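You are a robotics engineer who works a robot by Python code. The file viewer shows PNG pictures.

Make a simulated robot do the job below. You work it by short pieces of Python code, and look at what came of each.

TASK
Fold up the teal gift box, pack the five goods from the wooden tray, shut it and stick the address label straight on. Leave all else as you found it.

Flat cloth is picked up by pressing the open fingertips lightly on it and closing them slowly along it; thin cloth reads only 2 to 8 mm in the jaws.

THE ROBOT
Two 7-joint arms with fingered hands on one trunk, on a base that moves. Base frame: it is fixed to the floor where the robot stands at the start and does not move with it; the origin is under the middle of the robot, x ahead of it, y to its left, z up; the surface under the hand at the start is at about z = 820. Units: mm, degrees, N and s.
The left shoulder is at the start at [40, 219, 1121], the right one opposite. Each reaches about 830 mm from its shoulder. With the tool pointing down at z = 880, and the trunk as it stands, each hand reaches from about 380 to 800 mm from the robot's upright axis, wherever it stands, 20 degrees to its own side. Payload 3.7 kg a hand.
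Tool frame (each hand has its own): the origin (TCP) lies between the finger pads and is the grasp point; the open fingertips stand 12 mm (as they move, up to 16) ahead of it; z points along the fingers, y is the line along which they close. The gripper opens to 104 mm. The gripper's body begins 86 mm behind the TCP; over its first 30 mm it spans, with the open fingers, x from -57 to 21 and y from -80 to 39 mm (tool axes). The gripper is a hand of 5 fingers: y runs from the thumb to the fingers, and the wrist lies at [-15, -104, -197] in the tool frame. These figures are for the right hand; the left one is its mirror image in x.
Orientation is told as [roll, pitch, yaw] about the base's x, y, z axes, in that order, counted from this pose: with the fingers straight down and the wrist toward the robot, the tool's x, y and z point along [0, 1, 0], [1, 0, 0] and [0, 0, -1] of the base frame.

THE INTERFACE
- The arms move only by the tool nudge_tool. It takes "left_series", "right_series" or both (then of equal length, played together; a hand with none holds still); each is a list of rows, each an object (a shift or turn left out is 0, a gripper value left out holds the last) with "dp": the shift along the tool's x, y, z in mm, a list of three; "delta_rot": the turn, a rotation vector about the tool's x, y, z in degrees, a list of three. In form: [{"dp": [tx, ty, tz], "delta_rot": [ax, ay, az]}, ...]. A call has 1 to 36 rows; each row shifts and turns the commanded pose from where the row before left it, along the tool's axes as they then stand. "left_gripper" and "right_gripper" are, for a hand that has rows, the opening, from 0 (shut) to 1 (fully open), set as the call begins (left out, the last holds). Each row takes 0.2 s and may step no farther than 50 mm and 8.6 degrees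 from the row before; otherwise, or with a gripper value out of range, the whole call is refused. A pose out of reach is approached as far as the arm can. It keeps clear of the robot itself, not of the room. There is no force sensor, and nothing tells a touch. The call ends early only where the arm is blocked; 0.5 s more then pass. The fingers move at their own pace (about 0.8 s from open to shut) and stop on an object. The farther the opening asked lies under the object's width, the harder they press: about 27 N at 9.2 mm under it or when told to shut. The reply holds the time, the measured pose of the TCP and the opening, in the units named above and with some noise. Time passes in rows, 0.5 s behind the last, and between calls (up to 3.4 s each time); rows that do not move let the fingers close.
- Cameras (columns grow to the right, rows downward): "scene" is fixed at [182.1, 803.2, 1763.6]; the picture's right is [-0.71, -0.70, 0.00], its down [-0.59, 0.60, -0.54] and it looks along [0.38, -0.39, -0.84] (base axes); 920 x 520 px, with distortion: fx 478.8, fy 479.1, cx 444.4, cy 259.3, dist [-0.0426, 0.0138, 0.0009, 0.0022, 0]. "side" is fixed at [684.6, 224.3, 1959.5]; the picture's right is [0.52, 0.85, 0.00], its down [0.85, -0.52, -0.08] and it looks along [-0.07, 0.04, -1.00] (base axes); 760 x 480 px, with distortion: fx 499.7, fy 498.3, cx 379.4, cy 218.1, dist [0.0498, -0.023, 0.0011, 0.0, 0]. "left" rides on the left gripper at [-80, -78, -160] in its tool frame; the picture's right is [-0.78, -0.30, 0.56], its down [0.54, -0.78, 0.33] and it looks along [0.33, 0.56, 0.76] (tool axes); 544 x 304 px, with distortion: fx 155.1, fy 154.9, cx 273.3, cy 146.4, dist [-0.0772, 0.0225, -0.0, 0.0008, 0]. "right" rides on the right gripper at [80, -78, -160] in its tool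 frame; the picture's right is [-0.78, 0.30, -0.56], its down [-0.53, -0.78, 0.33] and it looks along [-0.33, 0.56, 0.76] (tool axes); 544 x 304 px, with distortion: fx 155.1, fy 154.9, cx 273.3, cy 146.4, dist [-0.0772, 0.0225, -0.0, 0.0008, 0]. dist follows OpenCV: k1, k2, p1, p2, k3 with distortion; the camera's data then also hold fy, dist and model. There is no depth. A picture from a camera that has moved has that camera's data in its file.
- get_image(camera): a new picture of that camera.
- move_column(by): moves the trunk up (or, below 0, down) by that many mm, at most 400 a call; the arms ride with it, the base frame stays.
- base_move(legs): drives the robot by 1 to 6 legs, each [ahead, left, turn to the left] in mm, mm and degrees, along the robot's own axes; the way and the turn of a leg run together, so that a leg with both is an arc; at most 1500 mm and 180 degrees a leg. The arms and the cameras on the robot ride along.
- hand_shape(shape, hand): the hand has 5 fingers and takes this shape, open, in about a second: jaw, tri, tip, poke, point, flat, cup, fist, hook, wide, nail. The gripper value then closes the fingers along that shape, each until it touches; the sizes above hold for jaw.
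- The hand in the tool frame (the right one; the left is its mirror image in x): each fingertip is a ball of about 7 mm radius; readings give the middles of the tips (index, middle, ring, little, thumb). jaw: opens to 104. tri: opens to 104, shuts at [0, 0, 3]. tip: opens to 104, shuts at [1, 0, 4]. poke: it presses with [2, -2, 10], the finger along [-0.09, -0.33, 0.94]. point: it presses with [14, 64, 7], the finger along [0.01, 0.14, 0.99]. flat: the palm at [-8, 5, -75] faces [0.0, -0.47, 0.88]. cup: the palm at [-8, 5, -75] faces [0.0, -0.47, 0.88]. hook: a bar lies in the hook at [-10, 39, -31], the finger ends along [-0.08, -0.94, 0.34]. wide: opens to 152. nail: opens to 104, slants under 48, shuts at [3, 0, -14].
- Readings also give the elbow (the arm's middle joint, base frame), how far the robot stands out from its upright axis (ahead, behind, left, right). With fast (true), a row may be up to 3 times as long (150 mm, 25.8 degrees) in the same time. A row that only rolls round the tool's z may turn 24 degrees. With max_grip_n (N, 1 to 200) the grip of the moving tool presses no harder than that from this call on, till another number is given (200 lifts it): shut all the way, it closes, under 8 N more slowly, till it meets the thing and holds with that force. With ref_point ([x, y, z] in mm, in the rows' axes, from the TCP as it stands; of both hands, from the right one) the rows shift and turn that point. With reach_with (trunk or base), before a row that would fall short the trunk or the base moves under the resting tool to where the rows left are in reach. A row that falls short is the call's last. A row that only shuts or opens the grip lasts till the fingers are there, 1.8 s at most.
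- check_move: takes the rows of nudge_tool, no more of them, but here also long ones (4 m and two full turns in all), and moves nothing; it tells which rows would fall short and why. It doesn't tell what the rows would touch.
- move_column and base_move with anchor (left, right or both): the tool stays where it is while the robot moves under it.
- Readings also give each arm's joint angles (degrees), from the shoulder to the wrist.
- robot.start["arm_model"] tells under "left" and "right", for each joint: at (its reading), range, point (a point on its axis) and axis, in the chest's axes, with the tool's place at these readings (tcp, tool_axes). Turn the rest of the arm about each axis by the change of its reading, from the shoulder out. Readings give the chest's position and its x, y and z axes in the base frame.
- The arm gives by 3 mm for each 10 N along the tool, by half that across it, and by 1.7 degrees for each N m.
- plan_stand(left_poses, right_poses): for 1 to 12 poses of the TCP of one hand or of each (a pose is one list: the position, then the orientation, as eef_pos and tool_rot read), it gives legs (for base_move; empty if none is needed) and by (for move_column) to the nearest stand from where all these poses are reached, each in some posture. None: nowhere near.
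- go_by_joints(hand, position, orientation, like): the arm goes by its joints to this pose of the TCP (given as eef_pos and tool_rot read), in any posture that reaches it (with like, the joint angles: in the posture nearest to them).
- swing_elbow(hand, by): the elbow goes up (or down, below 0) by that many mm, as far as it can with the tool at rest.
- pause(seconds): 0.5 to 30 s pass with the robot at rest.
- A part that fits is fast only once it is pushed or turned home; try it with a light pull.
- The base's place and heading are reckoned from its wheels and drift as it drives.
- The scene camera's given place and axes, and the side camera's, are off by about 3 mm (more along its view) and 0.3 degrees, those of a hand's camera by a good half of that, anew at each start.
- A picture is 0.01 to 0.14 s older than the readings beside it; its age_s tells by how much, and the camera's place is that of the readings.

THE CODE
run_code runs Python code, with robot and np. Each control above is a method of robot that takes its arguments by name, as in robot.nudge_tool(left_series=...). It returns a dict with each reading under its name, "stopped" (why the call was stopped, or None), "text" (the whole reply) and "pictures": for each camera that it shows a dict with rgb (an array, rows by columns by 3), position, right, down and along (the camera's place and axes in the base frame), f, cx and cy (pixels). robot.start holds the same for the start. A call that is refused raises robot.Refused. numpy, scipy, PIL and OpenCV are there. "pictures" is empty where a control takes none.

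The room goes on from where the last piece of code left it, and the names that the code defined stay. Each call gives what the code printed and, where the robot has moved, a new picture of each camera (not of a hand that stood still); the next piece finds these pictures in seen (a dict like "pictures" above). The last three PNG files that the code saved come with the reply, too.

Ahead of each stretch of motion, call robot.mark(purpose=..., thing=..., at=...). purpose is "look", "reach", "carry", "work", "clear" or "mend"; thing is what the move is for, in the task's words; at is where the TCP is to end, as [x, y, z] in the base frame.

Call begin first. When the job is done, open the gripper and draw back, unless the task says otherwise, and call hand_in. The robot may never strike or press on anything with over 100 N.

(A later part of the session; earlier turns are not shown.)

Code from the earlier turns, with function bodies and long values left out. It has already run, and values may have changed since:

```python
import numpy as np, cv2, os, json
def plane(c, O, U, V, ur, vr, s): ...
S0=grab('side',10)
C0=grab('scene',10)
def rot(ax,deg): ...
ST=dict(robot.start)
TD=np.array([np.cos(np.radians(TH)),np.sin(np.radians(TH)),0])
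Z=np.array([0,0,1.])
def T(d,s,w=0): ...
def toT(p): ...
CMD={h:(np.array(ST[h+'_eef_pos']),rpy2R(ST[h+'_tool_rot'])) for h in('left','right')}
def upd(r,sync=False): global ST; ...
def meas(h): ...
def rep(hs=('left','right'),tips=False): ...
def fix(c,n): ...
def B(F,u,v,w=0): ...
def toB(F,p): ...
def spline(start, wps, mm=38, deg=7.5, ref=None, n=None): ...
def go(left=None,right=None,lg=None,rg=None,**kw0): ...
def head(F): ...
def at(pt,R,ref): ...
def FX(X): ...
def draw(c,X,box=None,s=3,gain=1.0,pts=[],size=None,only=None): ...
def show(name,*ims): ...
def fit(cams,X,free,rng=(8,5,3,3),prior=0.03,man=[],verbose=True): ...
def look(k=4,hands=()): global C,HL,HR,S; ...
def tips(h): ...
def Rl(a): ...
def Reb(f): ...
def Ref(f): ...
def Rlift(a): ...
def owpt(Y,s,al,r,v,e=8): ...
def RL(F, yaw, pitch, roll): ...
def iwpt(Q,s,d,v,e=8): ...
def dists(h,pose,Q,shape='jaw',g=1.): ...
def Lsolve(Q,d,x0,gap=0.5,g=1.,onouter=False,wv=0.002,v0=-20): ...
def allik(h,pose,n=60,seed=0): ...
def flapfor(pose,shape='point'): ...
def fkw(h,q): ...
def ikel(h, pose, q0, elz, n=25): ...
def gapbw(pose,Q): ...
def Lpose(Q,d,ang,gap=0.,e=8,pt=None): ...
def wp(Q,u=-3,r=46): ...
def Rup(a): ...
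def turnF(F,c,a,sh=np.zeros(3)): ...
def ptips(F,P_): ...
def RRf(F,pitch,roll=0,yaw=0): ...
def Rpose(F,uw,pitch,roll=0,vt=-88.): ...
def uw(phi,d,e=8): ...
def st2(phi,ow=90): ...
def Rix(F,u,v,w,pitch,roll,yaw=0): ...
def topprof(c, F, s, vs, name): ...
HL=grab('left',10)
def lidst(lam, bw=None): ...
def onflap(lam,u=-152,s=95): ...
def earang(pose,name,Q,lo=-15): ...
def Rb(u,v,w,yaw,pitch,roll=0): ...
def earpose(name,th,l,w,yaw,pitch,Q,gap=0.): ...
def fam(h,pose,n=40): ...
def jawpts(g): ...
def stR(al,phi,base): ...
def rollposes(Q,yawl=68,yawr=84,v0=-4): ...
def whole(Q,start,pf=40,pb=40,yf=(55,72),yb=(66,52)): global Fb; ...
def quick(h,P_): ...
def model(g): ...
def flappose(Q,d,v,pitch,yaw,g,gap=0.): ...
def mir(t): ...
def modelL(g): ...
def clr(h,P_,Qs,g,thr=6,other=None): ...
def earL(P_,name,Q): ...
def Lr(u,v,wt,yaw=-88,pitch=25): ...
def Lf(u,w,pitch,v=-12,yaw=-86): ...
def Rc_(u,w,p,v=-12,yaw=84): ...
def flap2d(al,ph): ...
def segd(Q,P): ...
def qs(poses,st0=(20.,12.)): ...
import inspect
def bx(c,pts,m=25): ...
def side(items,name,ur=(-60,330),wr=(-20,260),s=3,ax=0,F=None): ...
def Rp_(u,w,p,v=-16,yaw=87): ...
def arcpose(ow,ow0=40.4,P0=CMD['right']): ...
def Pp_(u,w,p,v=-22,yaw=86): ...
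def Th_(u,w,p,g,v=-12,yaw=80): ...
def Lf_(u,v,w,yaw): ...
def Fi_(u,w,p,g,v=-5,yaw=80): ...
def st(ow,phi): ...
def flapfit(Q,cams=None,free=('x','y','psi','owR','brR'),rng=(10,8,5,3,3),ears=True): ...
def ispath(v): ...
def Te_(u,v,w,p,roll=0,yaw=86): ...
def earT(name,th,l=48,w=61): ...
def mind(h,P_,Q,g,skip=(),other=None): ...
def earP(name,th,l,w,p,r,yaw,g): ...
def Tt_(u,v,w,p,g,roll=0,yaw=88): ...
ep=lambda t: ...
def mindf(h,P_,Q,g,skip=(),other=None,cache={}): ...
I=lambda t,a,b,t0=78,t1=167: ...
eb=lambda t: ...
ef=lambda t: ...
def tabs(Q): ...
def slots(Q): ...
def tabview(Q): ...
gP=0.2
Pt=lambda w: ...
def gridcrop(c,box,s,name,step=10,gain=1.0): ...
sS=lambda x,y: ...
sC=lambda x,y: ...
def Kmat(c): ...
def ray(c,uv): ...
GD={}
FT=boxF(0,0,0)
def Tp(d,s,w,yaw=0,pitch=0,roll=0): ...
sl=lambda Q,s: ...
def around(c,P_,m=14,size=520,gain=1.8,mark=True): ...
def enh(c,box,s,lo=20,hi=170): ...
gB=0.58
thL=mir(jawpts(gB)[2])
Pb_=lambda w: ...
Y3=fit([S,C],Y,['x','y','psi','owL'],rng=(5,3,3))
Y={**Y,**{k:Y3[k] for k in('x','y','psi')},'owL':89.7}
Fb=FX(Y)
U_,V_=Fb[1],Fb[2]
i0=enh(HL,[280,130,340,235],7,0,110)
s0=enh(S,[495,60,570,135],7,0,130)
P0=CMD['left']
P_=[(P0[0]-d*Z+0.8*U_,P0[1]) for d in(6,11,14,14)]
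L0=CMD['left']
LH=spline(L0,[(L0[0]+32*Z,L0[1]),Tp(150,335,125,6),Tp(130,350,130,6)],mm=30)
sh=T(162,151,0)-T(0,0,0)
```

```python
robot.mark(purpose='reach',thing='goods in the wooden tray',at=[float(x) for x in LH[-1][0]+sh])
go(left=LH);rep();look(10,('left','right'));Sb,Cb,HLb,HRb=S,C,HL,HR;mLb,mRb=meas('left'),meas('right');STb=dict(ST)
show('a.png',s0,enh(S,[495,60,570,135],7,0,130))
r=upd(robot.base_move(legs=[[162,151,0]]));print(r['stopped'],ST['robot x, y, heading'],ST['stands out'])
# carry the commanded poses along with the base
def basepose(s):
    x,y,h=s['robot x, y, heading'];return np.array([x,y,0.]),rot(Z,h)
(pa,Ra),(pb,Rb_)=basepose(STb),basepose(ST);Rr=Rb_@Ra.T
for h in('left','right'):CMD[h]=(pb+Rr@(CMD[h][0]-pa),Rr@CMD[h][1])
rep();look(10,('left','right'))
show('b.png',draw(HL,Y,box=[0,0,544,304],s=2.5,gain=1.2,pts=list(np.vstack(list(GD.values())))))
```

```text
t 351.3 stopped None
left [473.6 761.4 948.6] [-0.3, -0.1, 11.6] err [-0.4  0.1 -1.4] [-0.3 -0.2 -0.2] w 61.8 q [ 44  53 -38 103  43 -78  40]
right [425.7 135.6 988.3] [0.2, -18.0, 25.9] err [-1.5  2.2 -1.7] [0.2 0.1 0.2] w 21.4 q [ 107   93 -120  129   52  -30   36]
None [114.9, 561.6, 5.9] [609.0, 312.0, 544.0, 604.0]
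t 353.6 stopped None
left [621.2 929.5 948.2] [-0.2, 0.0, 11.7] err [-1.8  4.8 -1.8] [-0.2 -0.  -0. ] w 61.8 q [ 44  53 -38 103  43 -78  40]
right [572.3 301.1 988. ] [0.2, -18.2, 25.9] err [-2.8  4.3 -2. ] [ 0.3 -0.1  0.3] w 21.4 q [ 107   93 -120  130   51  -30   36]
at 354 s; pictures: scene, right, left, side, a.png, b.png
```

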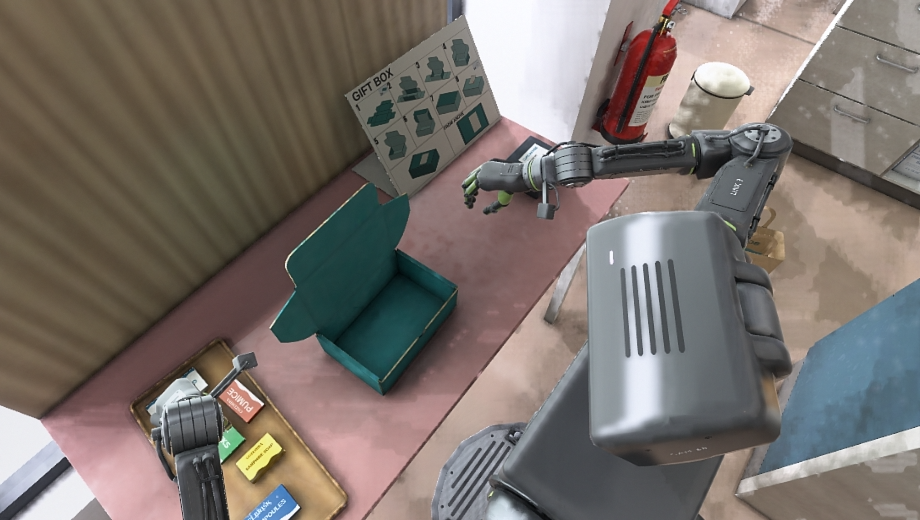

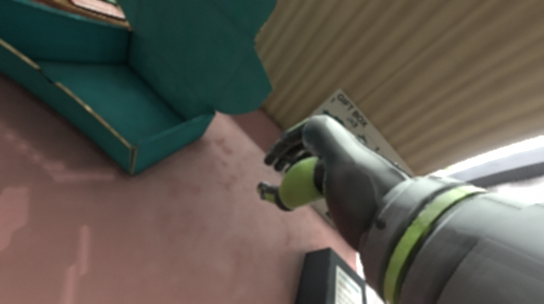

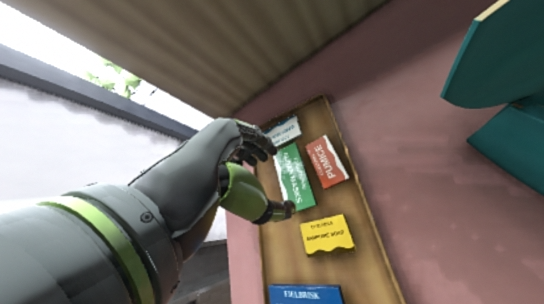

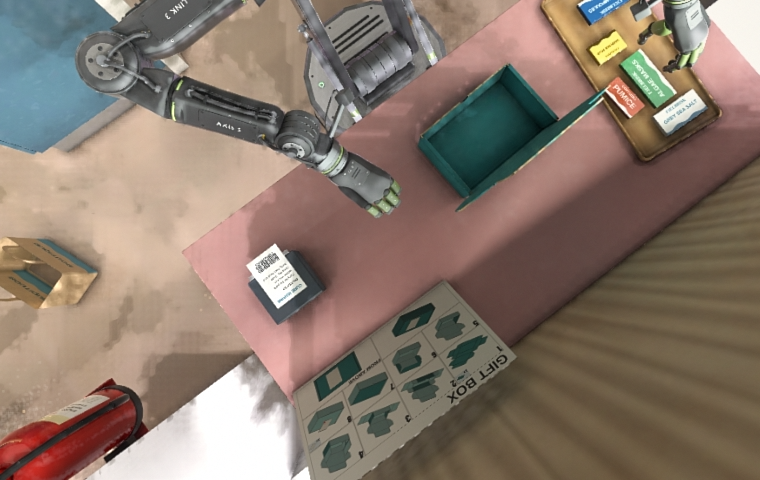

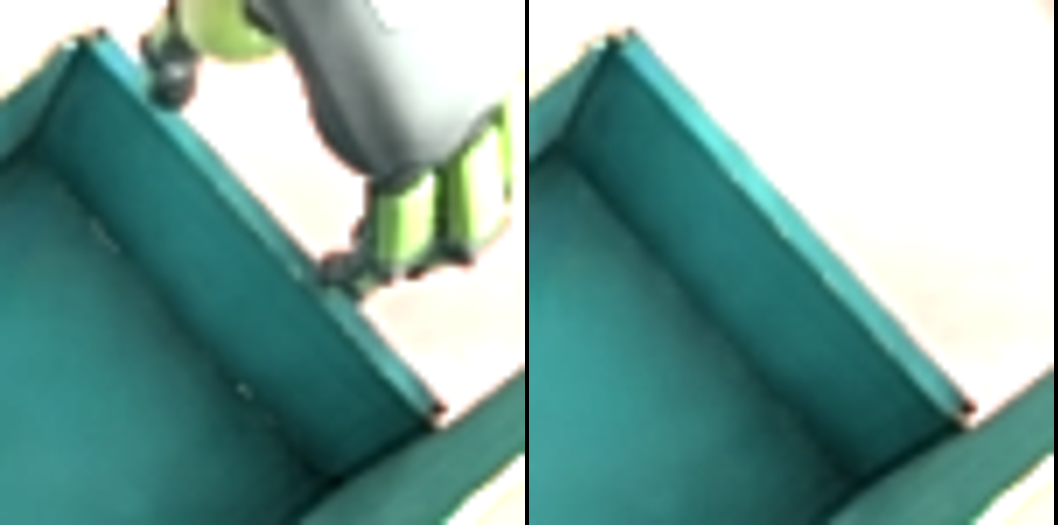

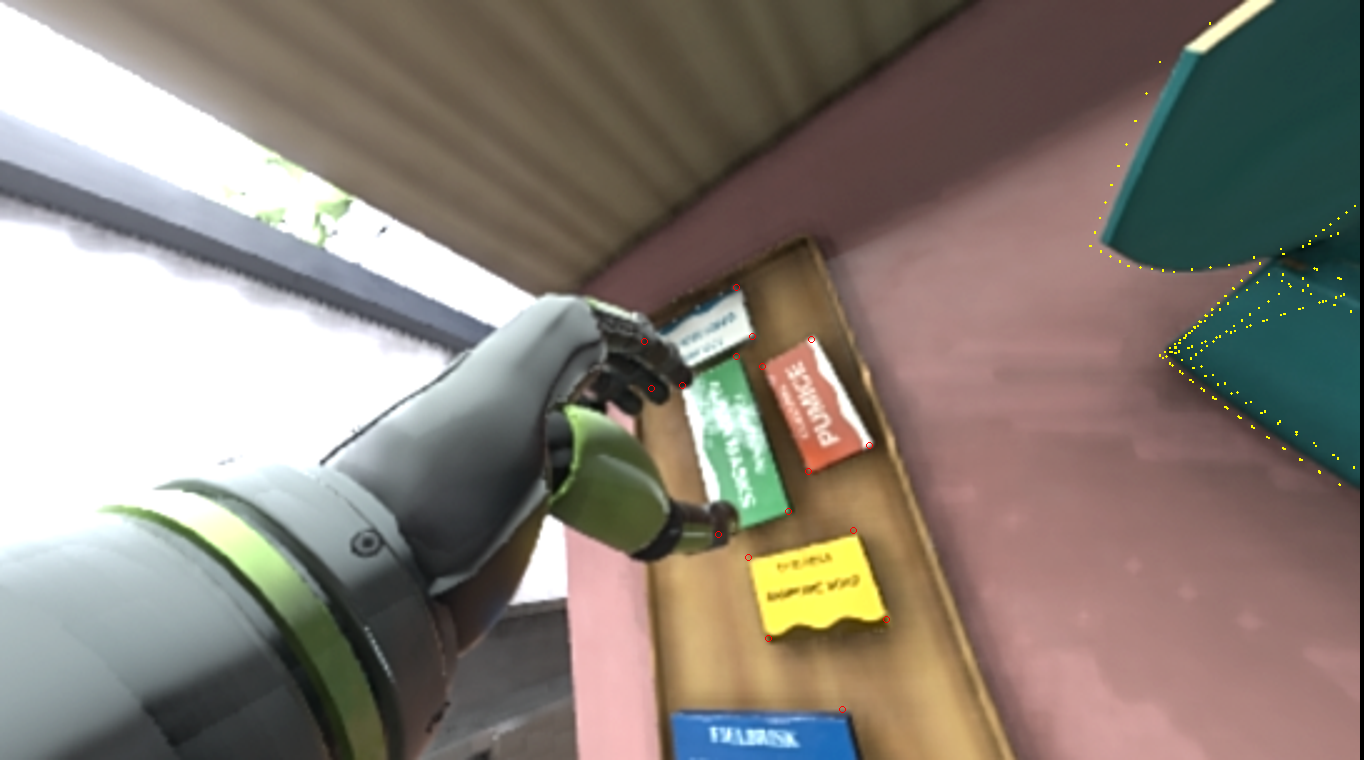

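```python
upd(robot.pause(seconds=0.5));print(ST['robot x, y, heading'],ST['chest position'],STb['chest position']);rep()
look(10,('left','right'))
Y3=fit([S,C],Y,['x','y','psi','fw','bw','lid','sfL','sfR','tf'],rng=(4,3,3))
for nm_,cams in(('HLb',[HLb]),('HRb',[HRb]),('both b',[HLb,HRb]),('HL',[HL]),('HR',[HR]),('both',[HL,HR])):
    print(nm_,end=' ');Q=fit(cams,Y3,['x','y','psi','z'],rng=(8,5,3,3))
gridcrop(HL,[255,95,385,304],6,'a.png')
print(HL['position'],toT(HL['position']))
```

```text
[114.8, 561.5, 5.9] [113.8, 562.2, 1205.5] [-32.7, 396.6, 1205.1]
t 354.1 stopped None
left [621.3 929.3 948.3] [-0.2, 0.0, 11.7] err [-1.7  4.6 -1.7] [-0.2 -0.  -0. ] w 61.8 q [ 44  53 -39 103  43 -78  40]
right [572.5 300.8 988. ] [0.2, -18.2, 25.9] err [-2.6  4.  -2. ] [ 0.3 -0.1  0.3] w 21.4 q [ 107   93 -120  129   51  -30   36]
{'x': (565.4, 0.1), 'y': (574.3, 0.1), 'psi': (8.5, 0.1), 'fw': (87.7, 0.2), 'bw': (85.2, 0.3), 'lid': (0.8, 0.4), 'sfL': (0.5, 0.4), 'sfR': (1.6, 0.4), 'tf': (2.3, 0.3)} n [286, 338] med 0.26 table [202.1 154.7]
HLb {'x': (561.6, 0.1), 'y': (573.3, 0.1), 'psi': (8.4, 0.1), 'z': (1.6, 0.3)} n [194] med 0.25 table [198.2 154.1]
HRb {'x': (570.0, 0.5), 'y': (581.5, 0.6), 'psi': (8.9, 0.1), 'z': (-3.2, 0.7)} n [187] med 0.1 table [207.4 161.4]
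both b {'x': (561.0, 0.1), 'y': (573.2, 0.1), 'psi': (8.6, 0.1), 'z': (5.7, 0.2)} n [196, 192] med 0.33 table [197.6 154. ]
HL {'x': (554.9, 3.4), 'y': (581.1, 6.4), 'psi': (5.2, 0.4), 'z': (5.1, 14.1)} n [45] med 0.5 table [192.3 162.5]
HR {'x': (564.6, 0.1), 'y': (573.0, 0.2), 'psi': (8.6, 0.1), 'z': (0.8, 0.2)} n [230] med 0.15 table [201.2 153.5]
both {'x': (564.9, 0.1), 'y': (573.4, 0.1), 'psi': (8.6, 0.1), 'z': (-0.1, 0.2)} n [30, 222] med 0.18 table [201.5 153.8]
[ 559.9  835.7 1109.9] [223.0092682  415.28949697 289.9       ]
at 354 s; pictures: scene, side, a.png
```

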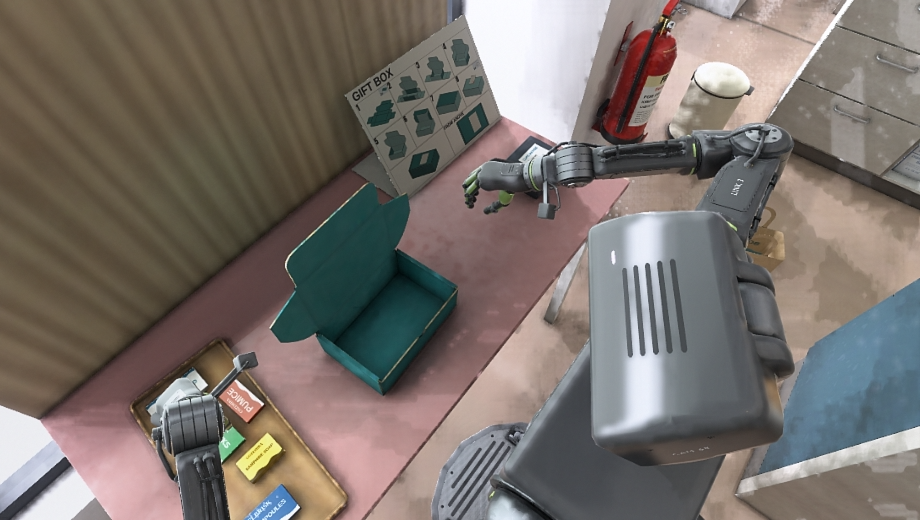

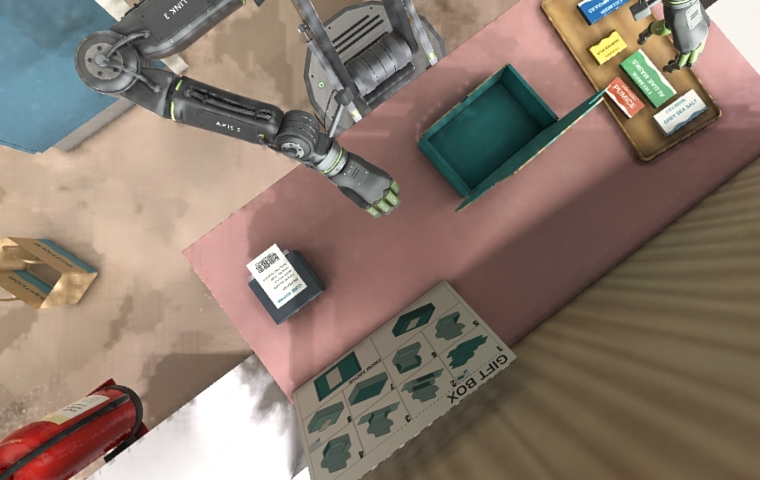

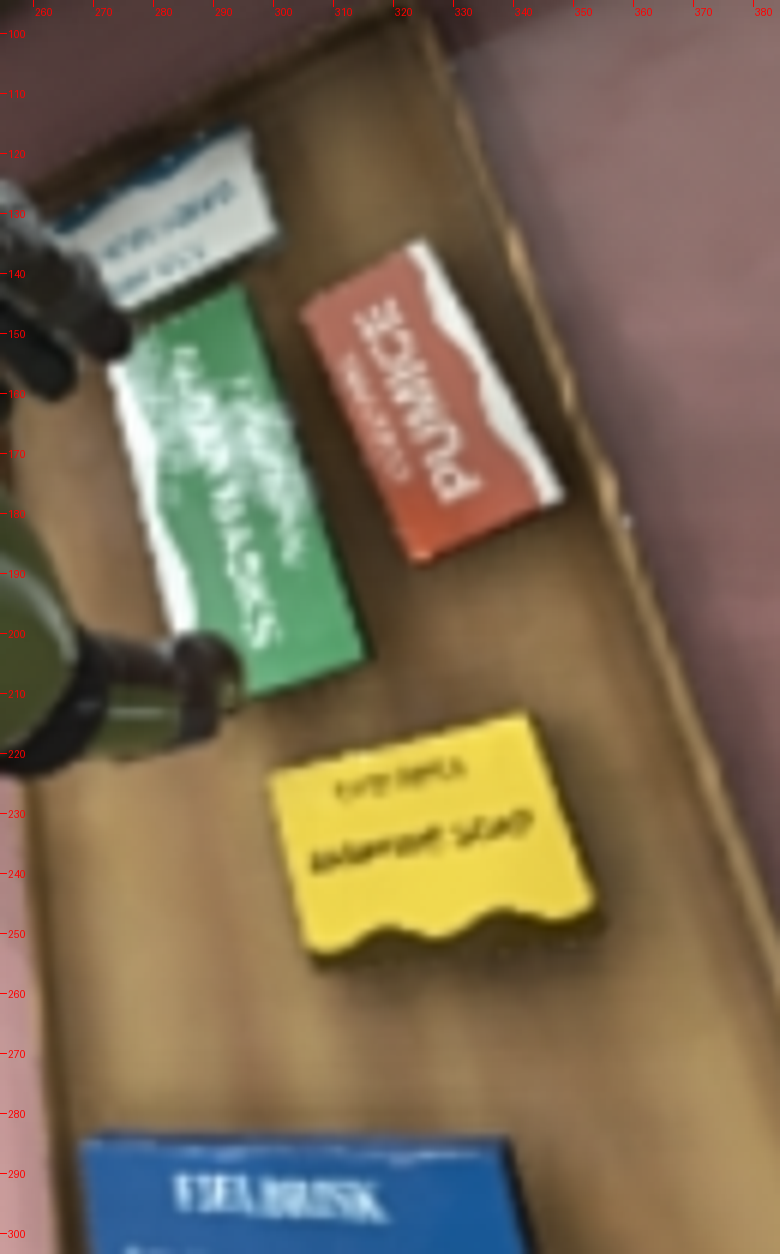

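```python
TS=np.cross(Z,TD)
def patch(c,d0,s0,w,hd,hs,sc=1.0):
    g=plane(c,T(d0,s0,w),-TS,TD,(-hs,hs),(-hd,hd),sc).astype(np.float32).mean(2);return cv2.GaussianBlur(g,(0,0),1.5)-cv2.GaussianBlur(g,(0,0),7)
def sweep(ca,cb,d0,s0,hd,hs,ws):
    sc=[]
    for w in ws:
        a,b=patch(ca,d0,s0,w,hd,hs)[4:-4,4:-4],patch(cb,d0,s0,w,hd,hs)[4:-4,4:-4];a=a-a.mean();b=b-b.mean();sc.append((a*b).sum()/np.sqrt((a*a).sum()*(b*b).sum()))
    k=int(np.argmax(sc));return float(ws[k]),round(float(sc[k]),2)
ws=np.arange(-6,30,.5)
for n,(d,s,hd,hs) in dict(salt=(431,538,24,50),algae=(327,532,58,25),pumice=(328,461,40,18),soap=(215,506,21,33),amp=(135,545,18,22)).items():
    print(n,sweep(Sb,Cb,d,s,hd,hs,ws) if n not in('amp',) else sweep(S0,C0,d,s,hd,hs,ws),sweep(S0,C0,d,s,hd,hs,ws),'HL-S',sweep(HL,S0,d,s,hd,hs,ws),'HL-C',sweep(HL,C0,d,s,hd,hs,ws))
for d,s,hd,hs in((215,590,30,25),(120,480,35,18),(420,452,25,16),(300,595,50,18)):print('floor',d,s,sweep(S0,C0,d,s,hd,hs,ws),sweep(HL,S0,d,s,hd,hs,ws),sweep(HL,C0,d,s,hd,hs,ws))
look(10,('right',))
show('a.png',enh(HRb,[0,0,544,304],2.2,0,230))
show('b.png',enh(HR,[40,0,160,40],10,0,255),)
ims=[plane(c,T(260,530,17),-TS,TD,(-140,140),(-240,240),1.8) for c in(S0,C0,HL)];show('c.png',*ims)
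```

```text
salt (16.0, 0.97) (21.0, 0.96) HL-S (21.5, 0.72) HL-C (22.5, 0.71)
algae (16.0, 0.99) (20.0, 0.97) HL-S (17.5, 0.81) HL-C (22.0, 0.82)
pumice (16.0, 0.98) (20.0, 0.93) HL-S (18.0, 0.95) HL-C (26.5, 0.96)
soap (17.0, 0.97) (23.0, 0.93) HL-S (13.5, 0.92) HL-C (25.5, 0.98)
amp (22.5, 0.87) (22.5, 0.87) HL-S (29.5, 0.16) HL-C (0.5, 0.49)
floor 215 590 (9.0, 0.62) (29.5, 0.88) (11.5, 0.72)
floor 120 480 (8.0, 0.71) (10.0, 0.19) (9.5, 0.21)
floor 420 452 (8.0, 0.95) (7.0, 0.96) (1.5, 0.93)
floor 300 595 (9.0, 0.87) (29.5, 0.21) (4.0, 0.07)
at 354 s; pictures: a.png, b.png, c.png
```

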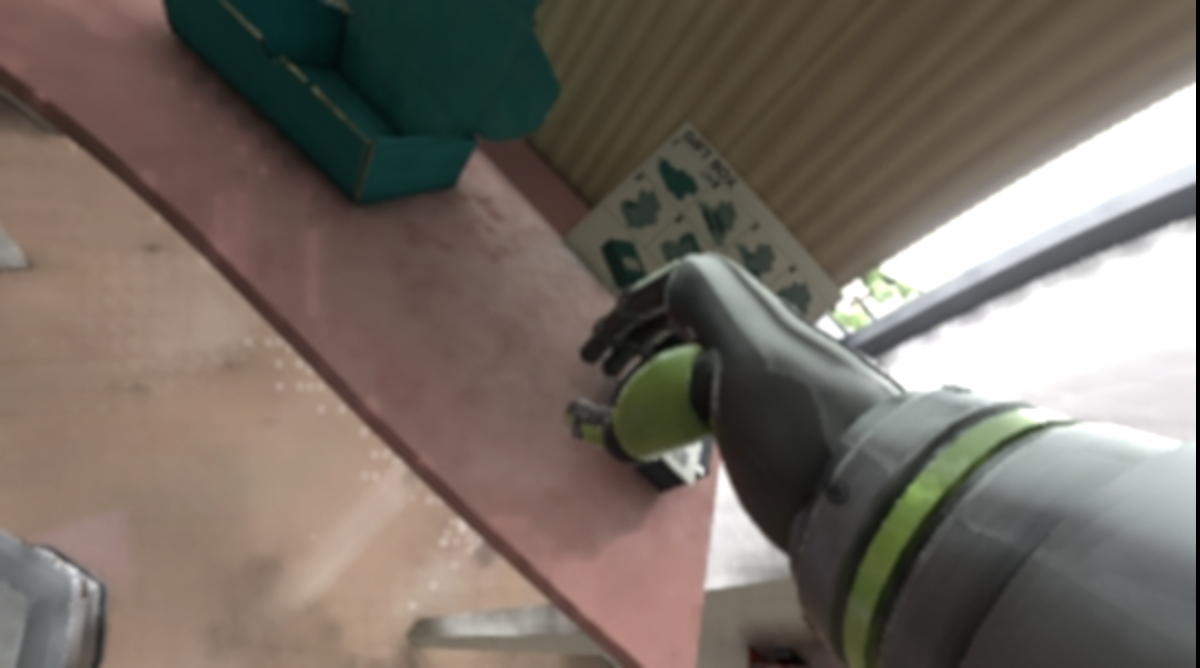

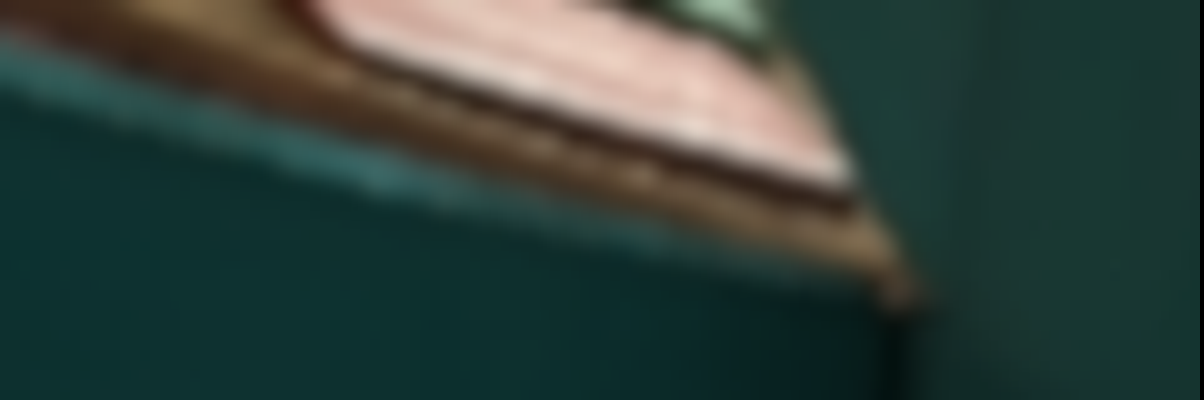

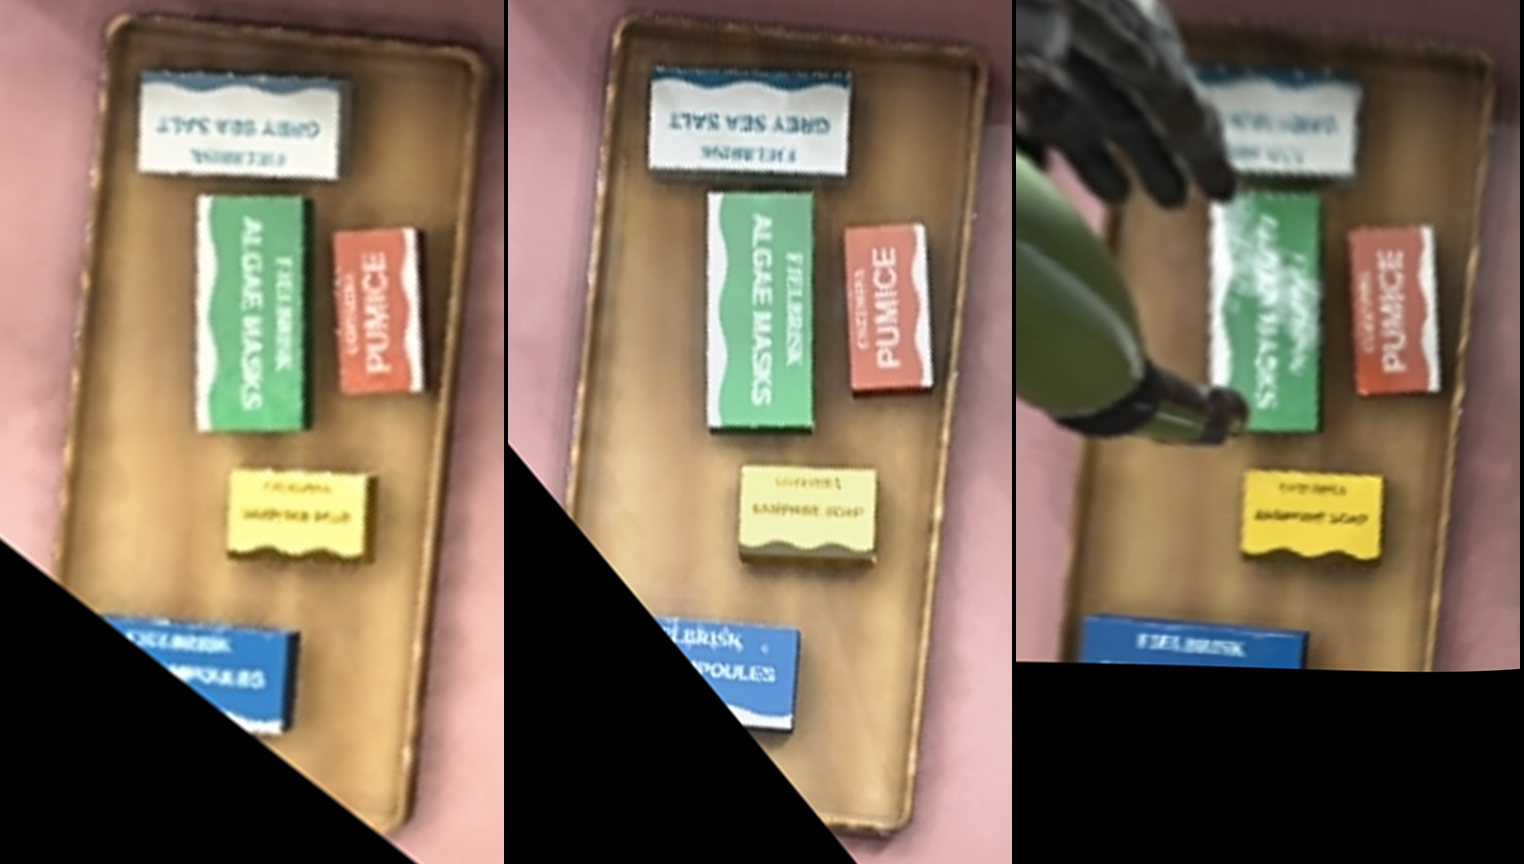

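```python
Y={**Y,**{k:Y3[k] for k in('x','y','psi','fw','bw','lid','sfL','sfR','tf')}};Fb=FX(Y);hb=head(Fb);U_,V_=Fb[1],Fb[2]
for h,m0 in(('left',mLb),('right',mRb)):
    p,R=meas(h);CMD[h]=(p+np.array([0.4,-0.1,1.4]) if h=='left' else p+np.array([1.5,-1.5,1.7]),CMD[h][1])
# goods: depth, s, heading of the jaw (table), width in jaw, length, thickness
GO=dict(pumice=(328.5,460.5,2.7,91,44,12),algae=(327,532,-90.3,58,131,12),amp=(126.5,571,-4.5,55,121,14),salt=(431.5,537.5,-2.2,56,111,12),soap=(214.5,505.5,-1.5,50,75,14))
def gpose(n,w,xo=2.5):
    d,s,yaw=GO[n][:3];return at(T(d,s,w),RRf(FT,0.9,0,yaw),[xo,0,3.7])
Pg=gpose('pumice',13.5)
P_=spline(CMD['left'],[gpose('pumice',75),gpose('pumice',30),Pg],mm=24)
print(len(P_),quick('left',P_),min(mindf('left',p,Y,1.)[0] for p in P_[:-1]),mindf('left',Pg,Y,1.,skip=[('','table')]))
robot.mark(purpose='reach',thing='pumice',at=[float(x) for x in Pg[0]])
go(left=[CMD['left']]+P_,lg=1.);rep(('left',));print([np.round(toT(t),1).tolist() for t in tips('left')])
look(3,('left',));show('a.png',enh(HL,[190,90,400,280],4,0,255))
```

```text
6 every row is in reach 19.362462557968357 (18.178788140870196, 'cam-sfL')
t 360.8 stopped None
left [659.7 888.9 838.1] [-0.2, -0.8, 8.5] err [-0.9  0.   0.9] [-0.2  0.1 -0. ] w 97.4 q [ 39  41 -45  89  32 -63  38]
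[[385.3, 455.2, 15.8], [386.0, 472.2, 14.5], [386.4, 488.6, 19.0], [382.5, 503.1, 38.0], [267.0, 455.5, 16.0]]
at 362 s; pictures: scene, left, side, a.png
```

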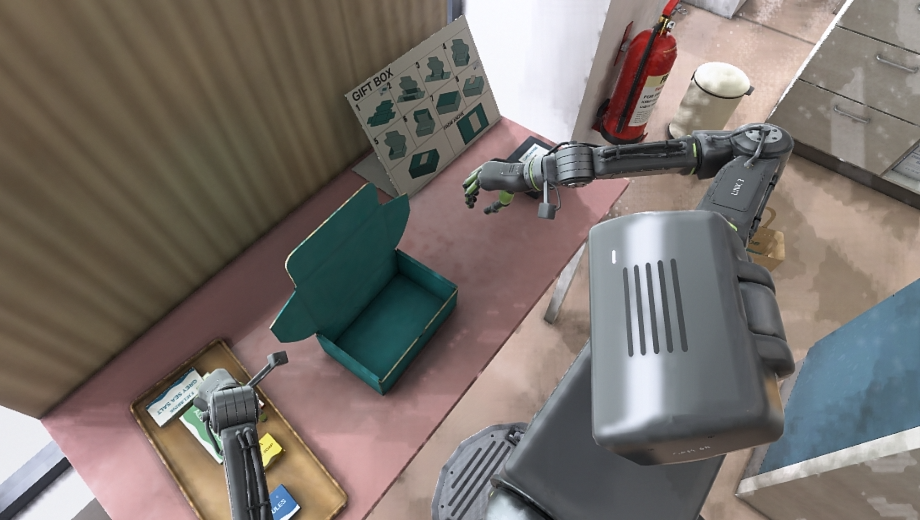

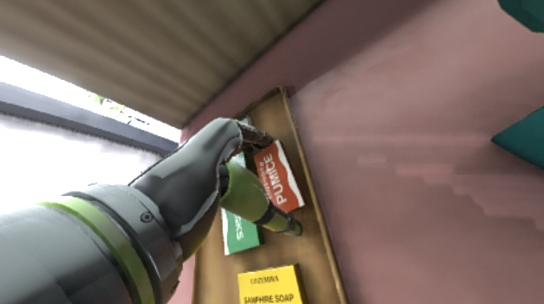

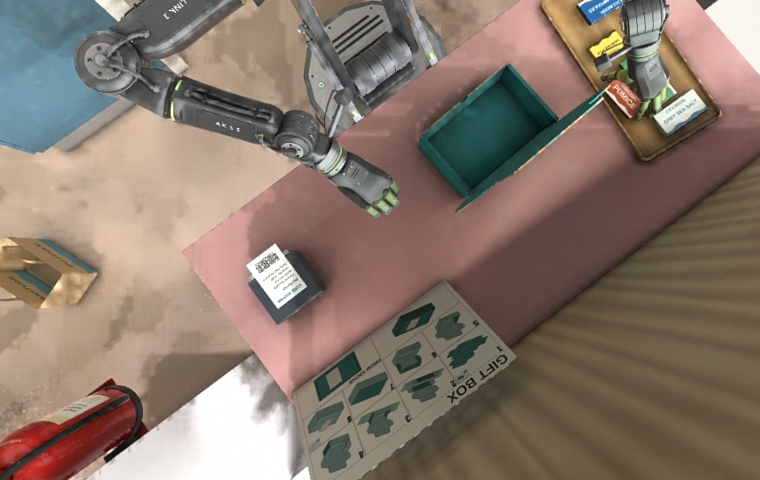

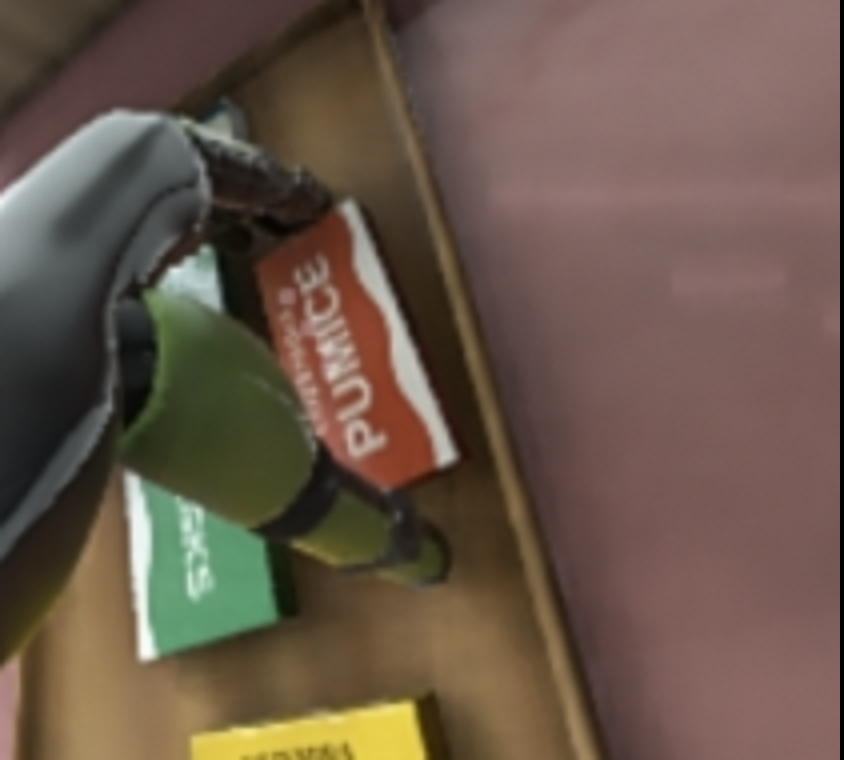

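```python
Pg2=(Pg[0]-2*Z,Pg[1])
go(left=[Pg2,Pg2],lg=0.80);rep(('left',));print([np.round(toT(t),1).tolist() for t in tips('left')])
def inbox(u,v,w,yaw,xo=2.5): return at(B(Fb,u,v,w),RRf(Fb,0.9,0,yaw),[xo,0,3.7])
Pp=inbox(45,-3,9.5,0)
Q1=spline(Pg2,[(Pg2[0]+40*Z,Pg2[1]),Tp(235,445,105,2),Tp(185,330,122,2),inbox(0,-12,120,0),inbox(43,-4,100,0),inbox(45,-3,55,0),inbox(45,-3,20,0),Pp],mm=40)
print(len(Q1),quick('left',Q1));print([(round(d[0]),d[1]) for d in[mindf('left',p,Y,.88,skip=[('','table'),('','fl')]) for p in Q1]])
robot.mark(purpose='carry',thing='pumice',at=[float(x) for x in Pp[0]])
go(left=Q1[:2]);rep(('left',));look(3,('left',));show('a.png',enh(HL,[190,90,400,280],4,0,255))
```

```text
t 364.8 stopped None
left [657.1 888.1 836.8] [-0.2, -0.8, 8.5] err [-3.5 -0.8  1.6] [-0.2  0.1 -0. ] w 92.2 q [ 39  41 -45  89  32 -63  38]
[[376.7, 454.2, 12.6], [375.5, 470.6, 13.9], [374.7, 487.3, 18.1], [372.4, 503.5, 31.4], [275.0, 455.2, 11.9]]
15 every row is in reach
[(20, 'cam-sfL'), (50, 'cam-sfL'), (86, 'palm-sfL'), (76, 'palm-sfL'), (46, 'index-sfL'), (24, 'index-sfL'), (29, 'middle-sfL'), (29, 'indextip-brL'), (29, 'middletip-brL'), (34, 'thumbtip-fw'), (34, 'middle-lid'), (30, 'middle-lid'), (18, 'thumbtip-fw'), (15, 'thumb-fw'), (14, 'thumb-fw')]
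t 365.8 stopped None
left [632.  883.7 900.7] [-0.1, -0.4, 8.0] err [-0.7 -0.7 -0.3] [-0.1  0.1 -0.2] w 91.8 q [ 42  47 -43 101  37 -73  41]
at 366 s; pictures: scene, left, side, a.png
```

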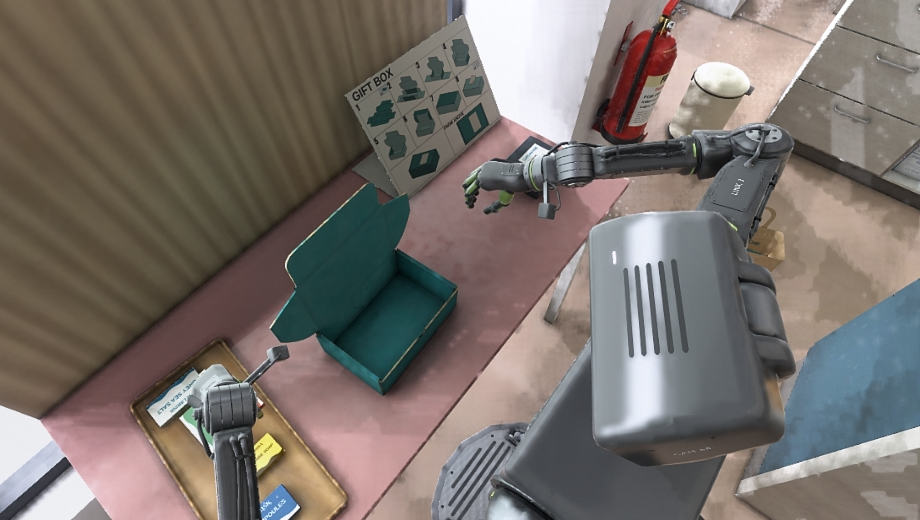

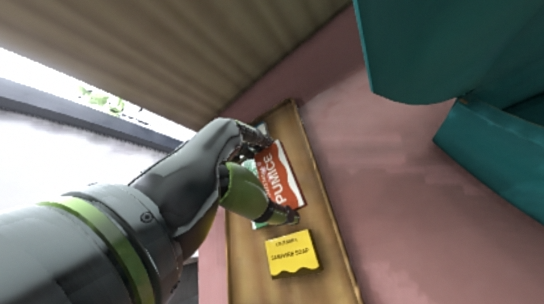

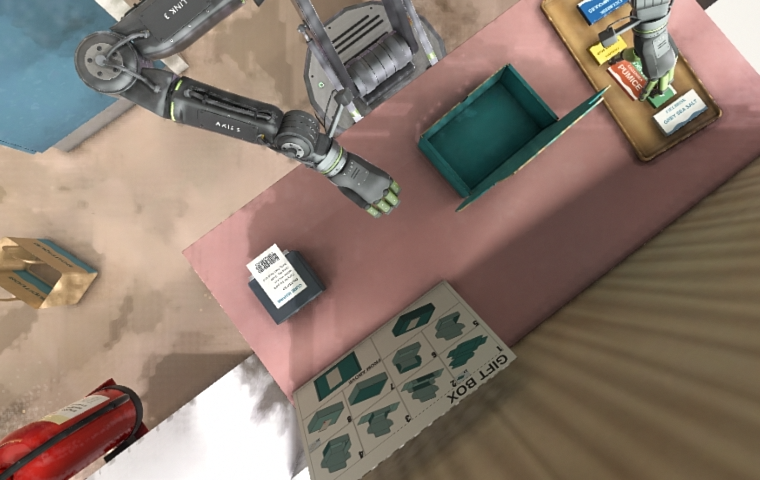

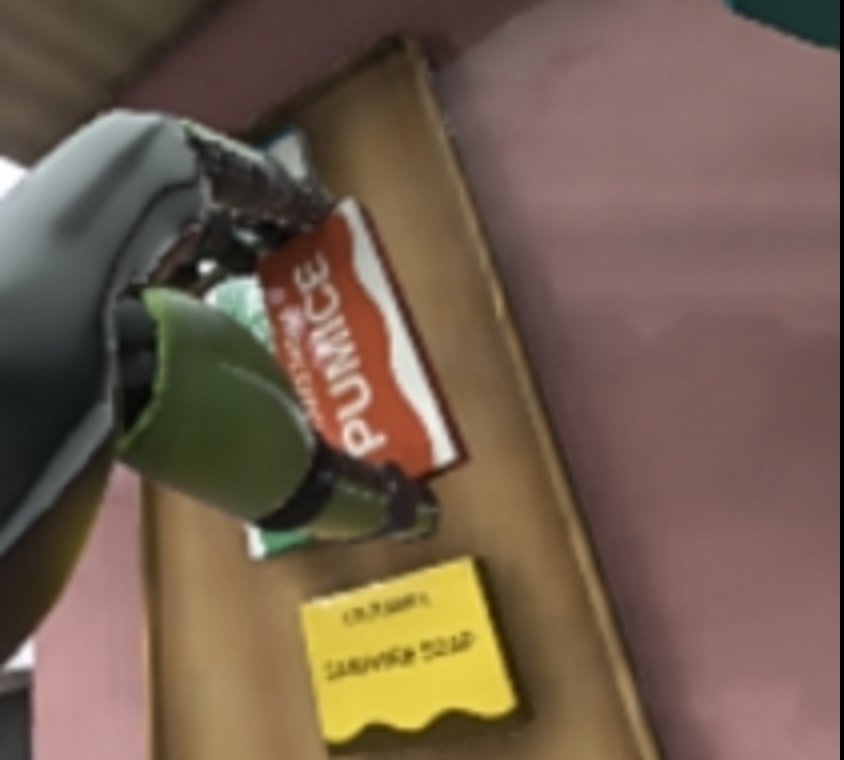

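```python
go(left=Q1[2:]);rep(('left',))
gA=0.70;Pg=gpose('algae',12.6,5)
Q2=spline(Pp,[inbox(45,-3,45,0),inbox(40,-6,108,-6)],mm=34)
Q3=spline(Q2[-1],[inbox(-60,-10,125,-38),Tp(205,370,115,-68),Tp(290,510,75,-87),gpose('algae',38,5),Pg],mm=42,deg=8.2)
print(len(Q2),len(Q3),quick('left',Q2+Q3));print([round(mindf('left',p,Y,.96,skip=[('','table'),('','fl')])[0]) for p in Q2],[round(mindf('left',p,Y,gA,skip=[('','table')])[0]) for p in Q3])
assert min(mindf('left',p,Y,gA,skip=[('','table')])[0] for p in Q3)>12
robot.mark(purpose='clear',thing='pumice',at=[float(x) for x in Q2[-1][0]])
go(left=[Pp]+Q2,lg=.96)
robot.mark(purpose='reach',thing='algae masks',at=[float(x) for x in Pg[0]])
go(left=Q3,lg=gA);rep(('left',));print([np.round(toT(t),1).tolist() for t in tips('left')])
look(3,('left',));show('a.png',enh(HL,[190,90,400,280],4,0,255))
Y3=fit([S,C],Y,['x','y','psi'],rng=(4,3,3))
```

```text
t 368.9 stopped None
left [569.2 525.6 835.7] [-0.4, -1.0, 8.4] err [-0.3 -1.3  2.5] [-0.4 -0.2 -0.1] w 91.2 q [ 52   3 -81  92  14 -92  83]
3 14 every row is in reach
[12, 12, 22] [27, 26, 24, 21, 16, 11, 7, 5, 15, 44, 73, 99, 99, 99]
Traceback (most recent call last):
  File "code197", line 6, in <module>
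    assert min(mindf('left',p,Y,gA,skip=[('','table')])[0] for p in Q3)>12
           ^^^^^^^^^^^^^^^^^^^^^^^^^^^^^^^^^^^^^^^^^^^^^^^^^^^^^^^^^^^^^^^
AssertionError
at 369 s; pictures: scene, left, side
```

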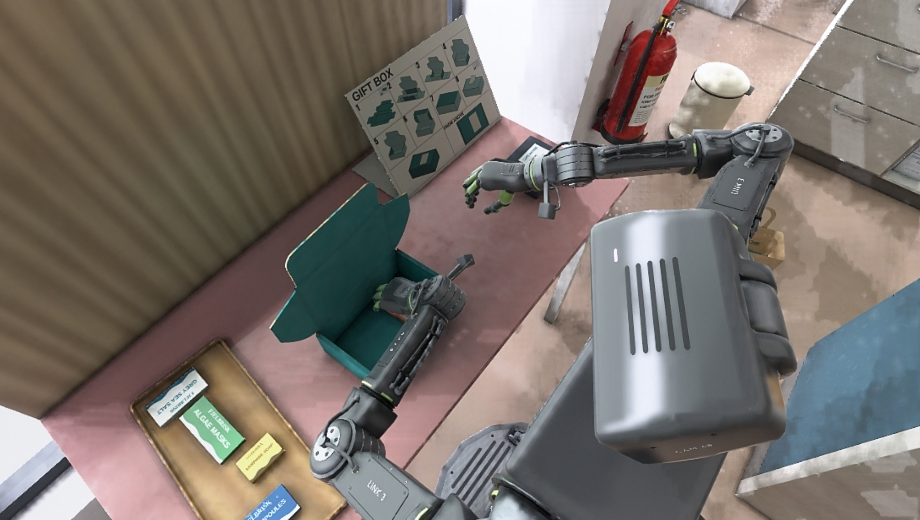

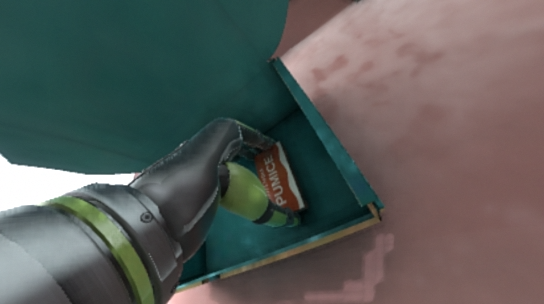

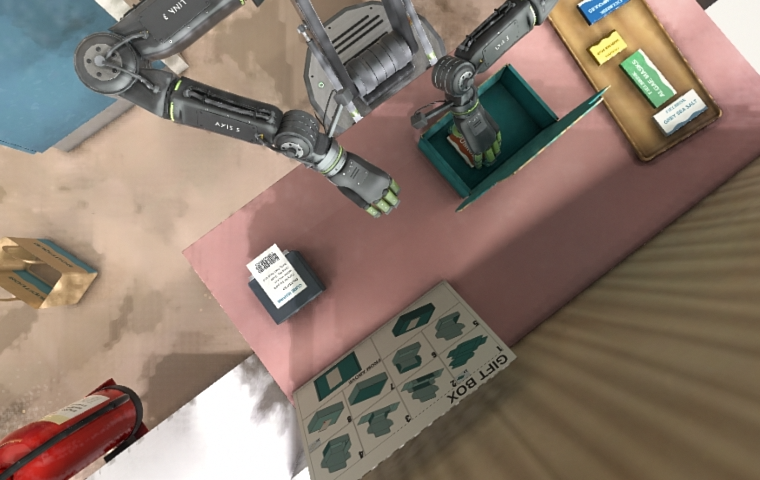

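```python
Q3=spline(Q2[-1],[inbox(-60,-28,125,-38),Tp(178,370,118,-66),Tp(270,505,78,-86),gpose('algae',38,5),Pg],mm=42,deg=8.2)
print(len(Q3),quick('left',Q2+Q3));ds=[round(mindf('left',p,Y,gA,skip=[('','table')])[0]) for p in Q3];print(ds)
assert min(ds)>15
robot.mark(purpose='clear',thing='pumice',at=[float(x) for x in Q2[-1][0]])
go(left=[(Pp[0]+1.5*Z,Pp[1])]+Q2,lg=.96)
robot.mark(purpose='reach',thing='algae masks',at=[float(x) for x in Pg[0]])
go(left=Q3,lg=gA);rep(('left',));print([np.round(toT(t),1).tolist() for t in tips('left')])
look(3,('left',));show('a.png',enh(HL,[190,90,400,280],4,0,255))
Y3=fit([S,C],Y,['x','y','psi'],rng=(4,3,3))
```

```text
15 left hand would fall short: row 18 (row 18: the arm is stretched; short by 6.0 mm and 0.0 degrees; the last pose is in reach with the trunk moved by -50.0 mm; with reach_with the robot looks for a place from wh
[32, 35, 38, 39, 33, 34, 28, 31, 29, 41, 64, 88, 99, 99, 99]
t: 374.4
left_eef_pos: [642.9, 959.5, 843.7]
left_tool_rot: [0.0, -1.2, -84.3]
left_width: 73.6
left_shape: jaw
left_fingertips: [[-5.9, 43.1, 3.8], [10.9, 43.8, 4.2], [27.7, 45.3, -0.6], [41.6, 41.8, -12.0], [0.7, -44.6, 3.2]]
left_joint angles: [70.3, 27.5, -63.9, 12.2, 106.3, -89.4, -111.5]
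left_elbow: [393.7, 942.4, 1117.4]
left hand out of reach, approached as far as the arm can: row 15 (row 15: the arm is stretched; short by 8.0 mm and 0.0 degrees)
right_eef_pos: [573.0, 300.2, 988.7]
right_tool_rot: [0.2, -18.3, 25.9]
right_width: 21.4
right_shape: jaw
right_fingertips: [[6.0, 16.5, 3.9], [-11.4, 16.9, 3.8], [-28.8, 17.5, 0.0], [-42.6, 20.2, -12.0], [-0.3, -18.3, 3.5]]
right_joint angles: [106.9, 93.3, -119.9, 129.7, 51.7, -29.8, 36.0]
right_elbow: [207.0, 30.5, 1193.3]
left joints allow a turn about the tool's z of: [0.0, -220.0]
trunk travel left (down, up): [-443.0, 29.0]
robot x, y, heading: [114.8, 561.5, 5.9]
stands out: [631.0, 313.0, 509.0, 604.0]
chest position: [114.9, 563.8, 1203.2]
chest axes: [[0.9949, 0.1004, -0.0019], [-0.1004, 0.995, 0.0005], [0.002, -0.0003, 1.0]]
Traceback (most recent call last):
  File "code198", line 7, in <module>
    go(left=Q3,lg=gA);rep(('left',));print([np.round(toT(t),1).tolist() for t in tips('left')])
    ~~^^^^^^^^^^^^^^^
  File "code12", line 60, in go
    print(r['text']);raise RuntimeError('stopped')
                     ^^^^^^^^^^^^^^^^^^^^^^^^^^^^^
RuntimeError: stopped
at 374 s; pictures: scene, left, side
```

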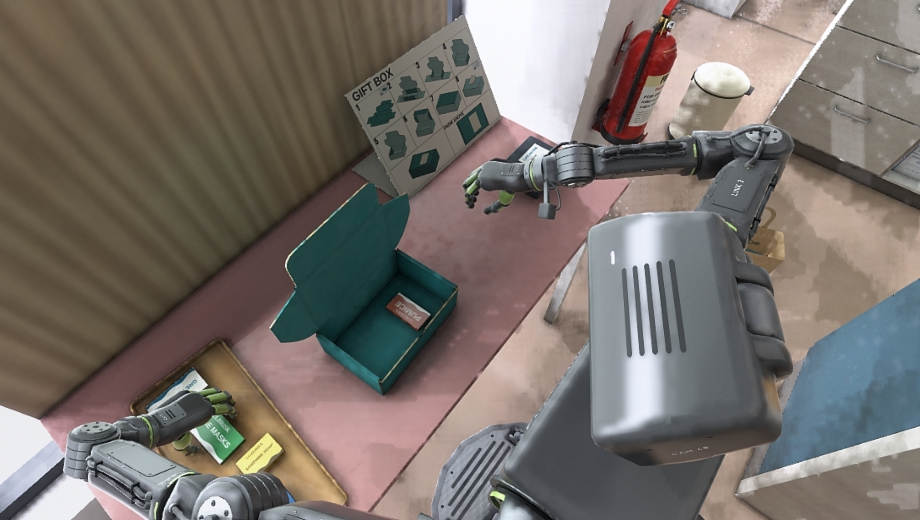

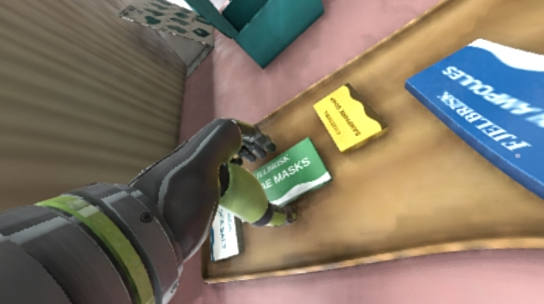

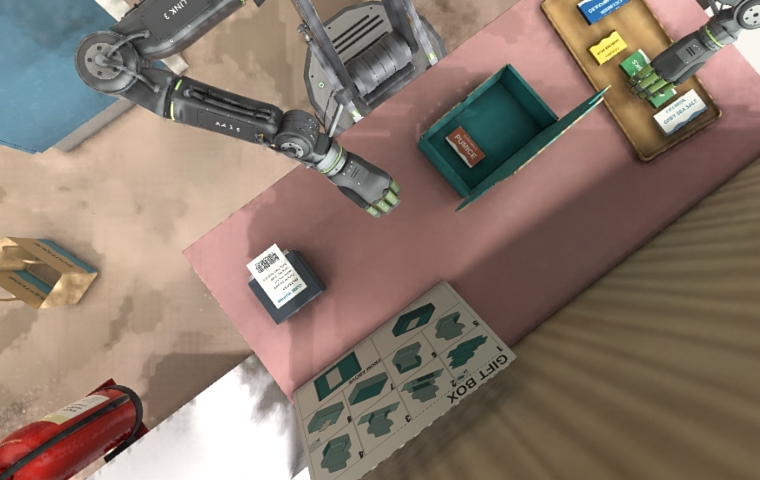

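```python
def cmdpose(h):
    r=robot.check_move(**{h+'_series':[{'dp':[0,0,0]}]});import re
    m=re.search(r'\(base frame\): (\[\[.*\]\])',r['text']);P_=np.array(eval(m.group(1)));p,R=meas(h);return (P_-np.array(ST[h+'_fingertips'])@R.T).mean(0),R
def ok(h,P_):
    for i in range(0,len(P_),36):
        pass
    t=quick(h,P_[:36]);assert t.startswith('every'),t
robot.mark(purpose='reach',thing='algae masks',at=[float(x) for x in Pg[0]])
print(cmdpose('left')[0],meas('left')[0],Pg[0])
r=upd(robot.move_column(by=-70,anchor='both'));print(r['stopped'],ST['chest position'])
for h in('left','right'):
    c=cmdpose(h);print(h,c[0],meas(h)[0],CMD[h][0]);CMD[h]=(c[0],CMD[h][1])
rep()
```

```text
[642.30491746 959.45075917 843.17807158] [642.9 959.5 843.7] [646.58149042 961.90056703 836.29954354]
None [116.5, 563.1, 1133.0]
left [642.50491746 959.45075917 843.97807158] [643.3 960.3 844.8] [646.58149042 961.90056703 836.29954354]
right [572.67004612 300.30421727 987.60088171] [572.3 301.4 989.4] [574.  299.3 989.7]
t 376.2 stopped None
left [643.3 960.3 844.8] [0.0, -1.2, -84.3] err [0.8 0.8 0.8] [-0.3 -0.   0.2] w 73.6 q [ 72  38 -63  34 107 -92 -97]
right [572.3 301.4 989.4] [0.2, -18.2, 25.9] err [-0.4  1.1  1.8] [ 0.3 -0.1  0.3] w 21.4 q [ 110   94 -107  131   70  -41   26]
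at 376 s; pictures: scene, side
```

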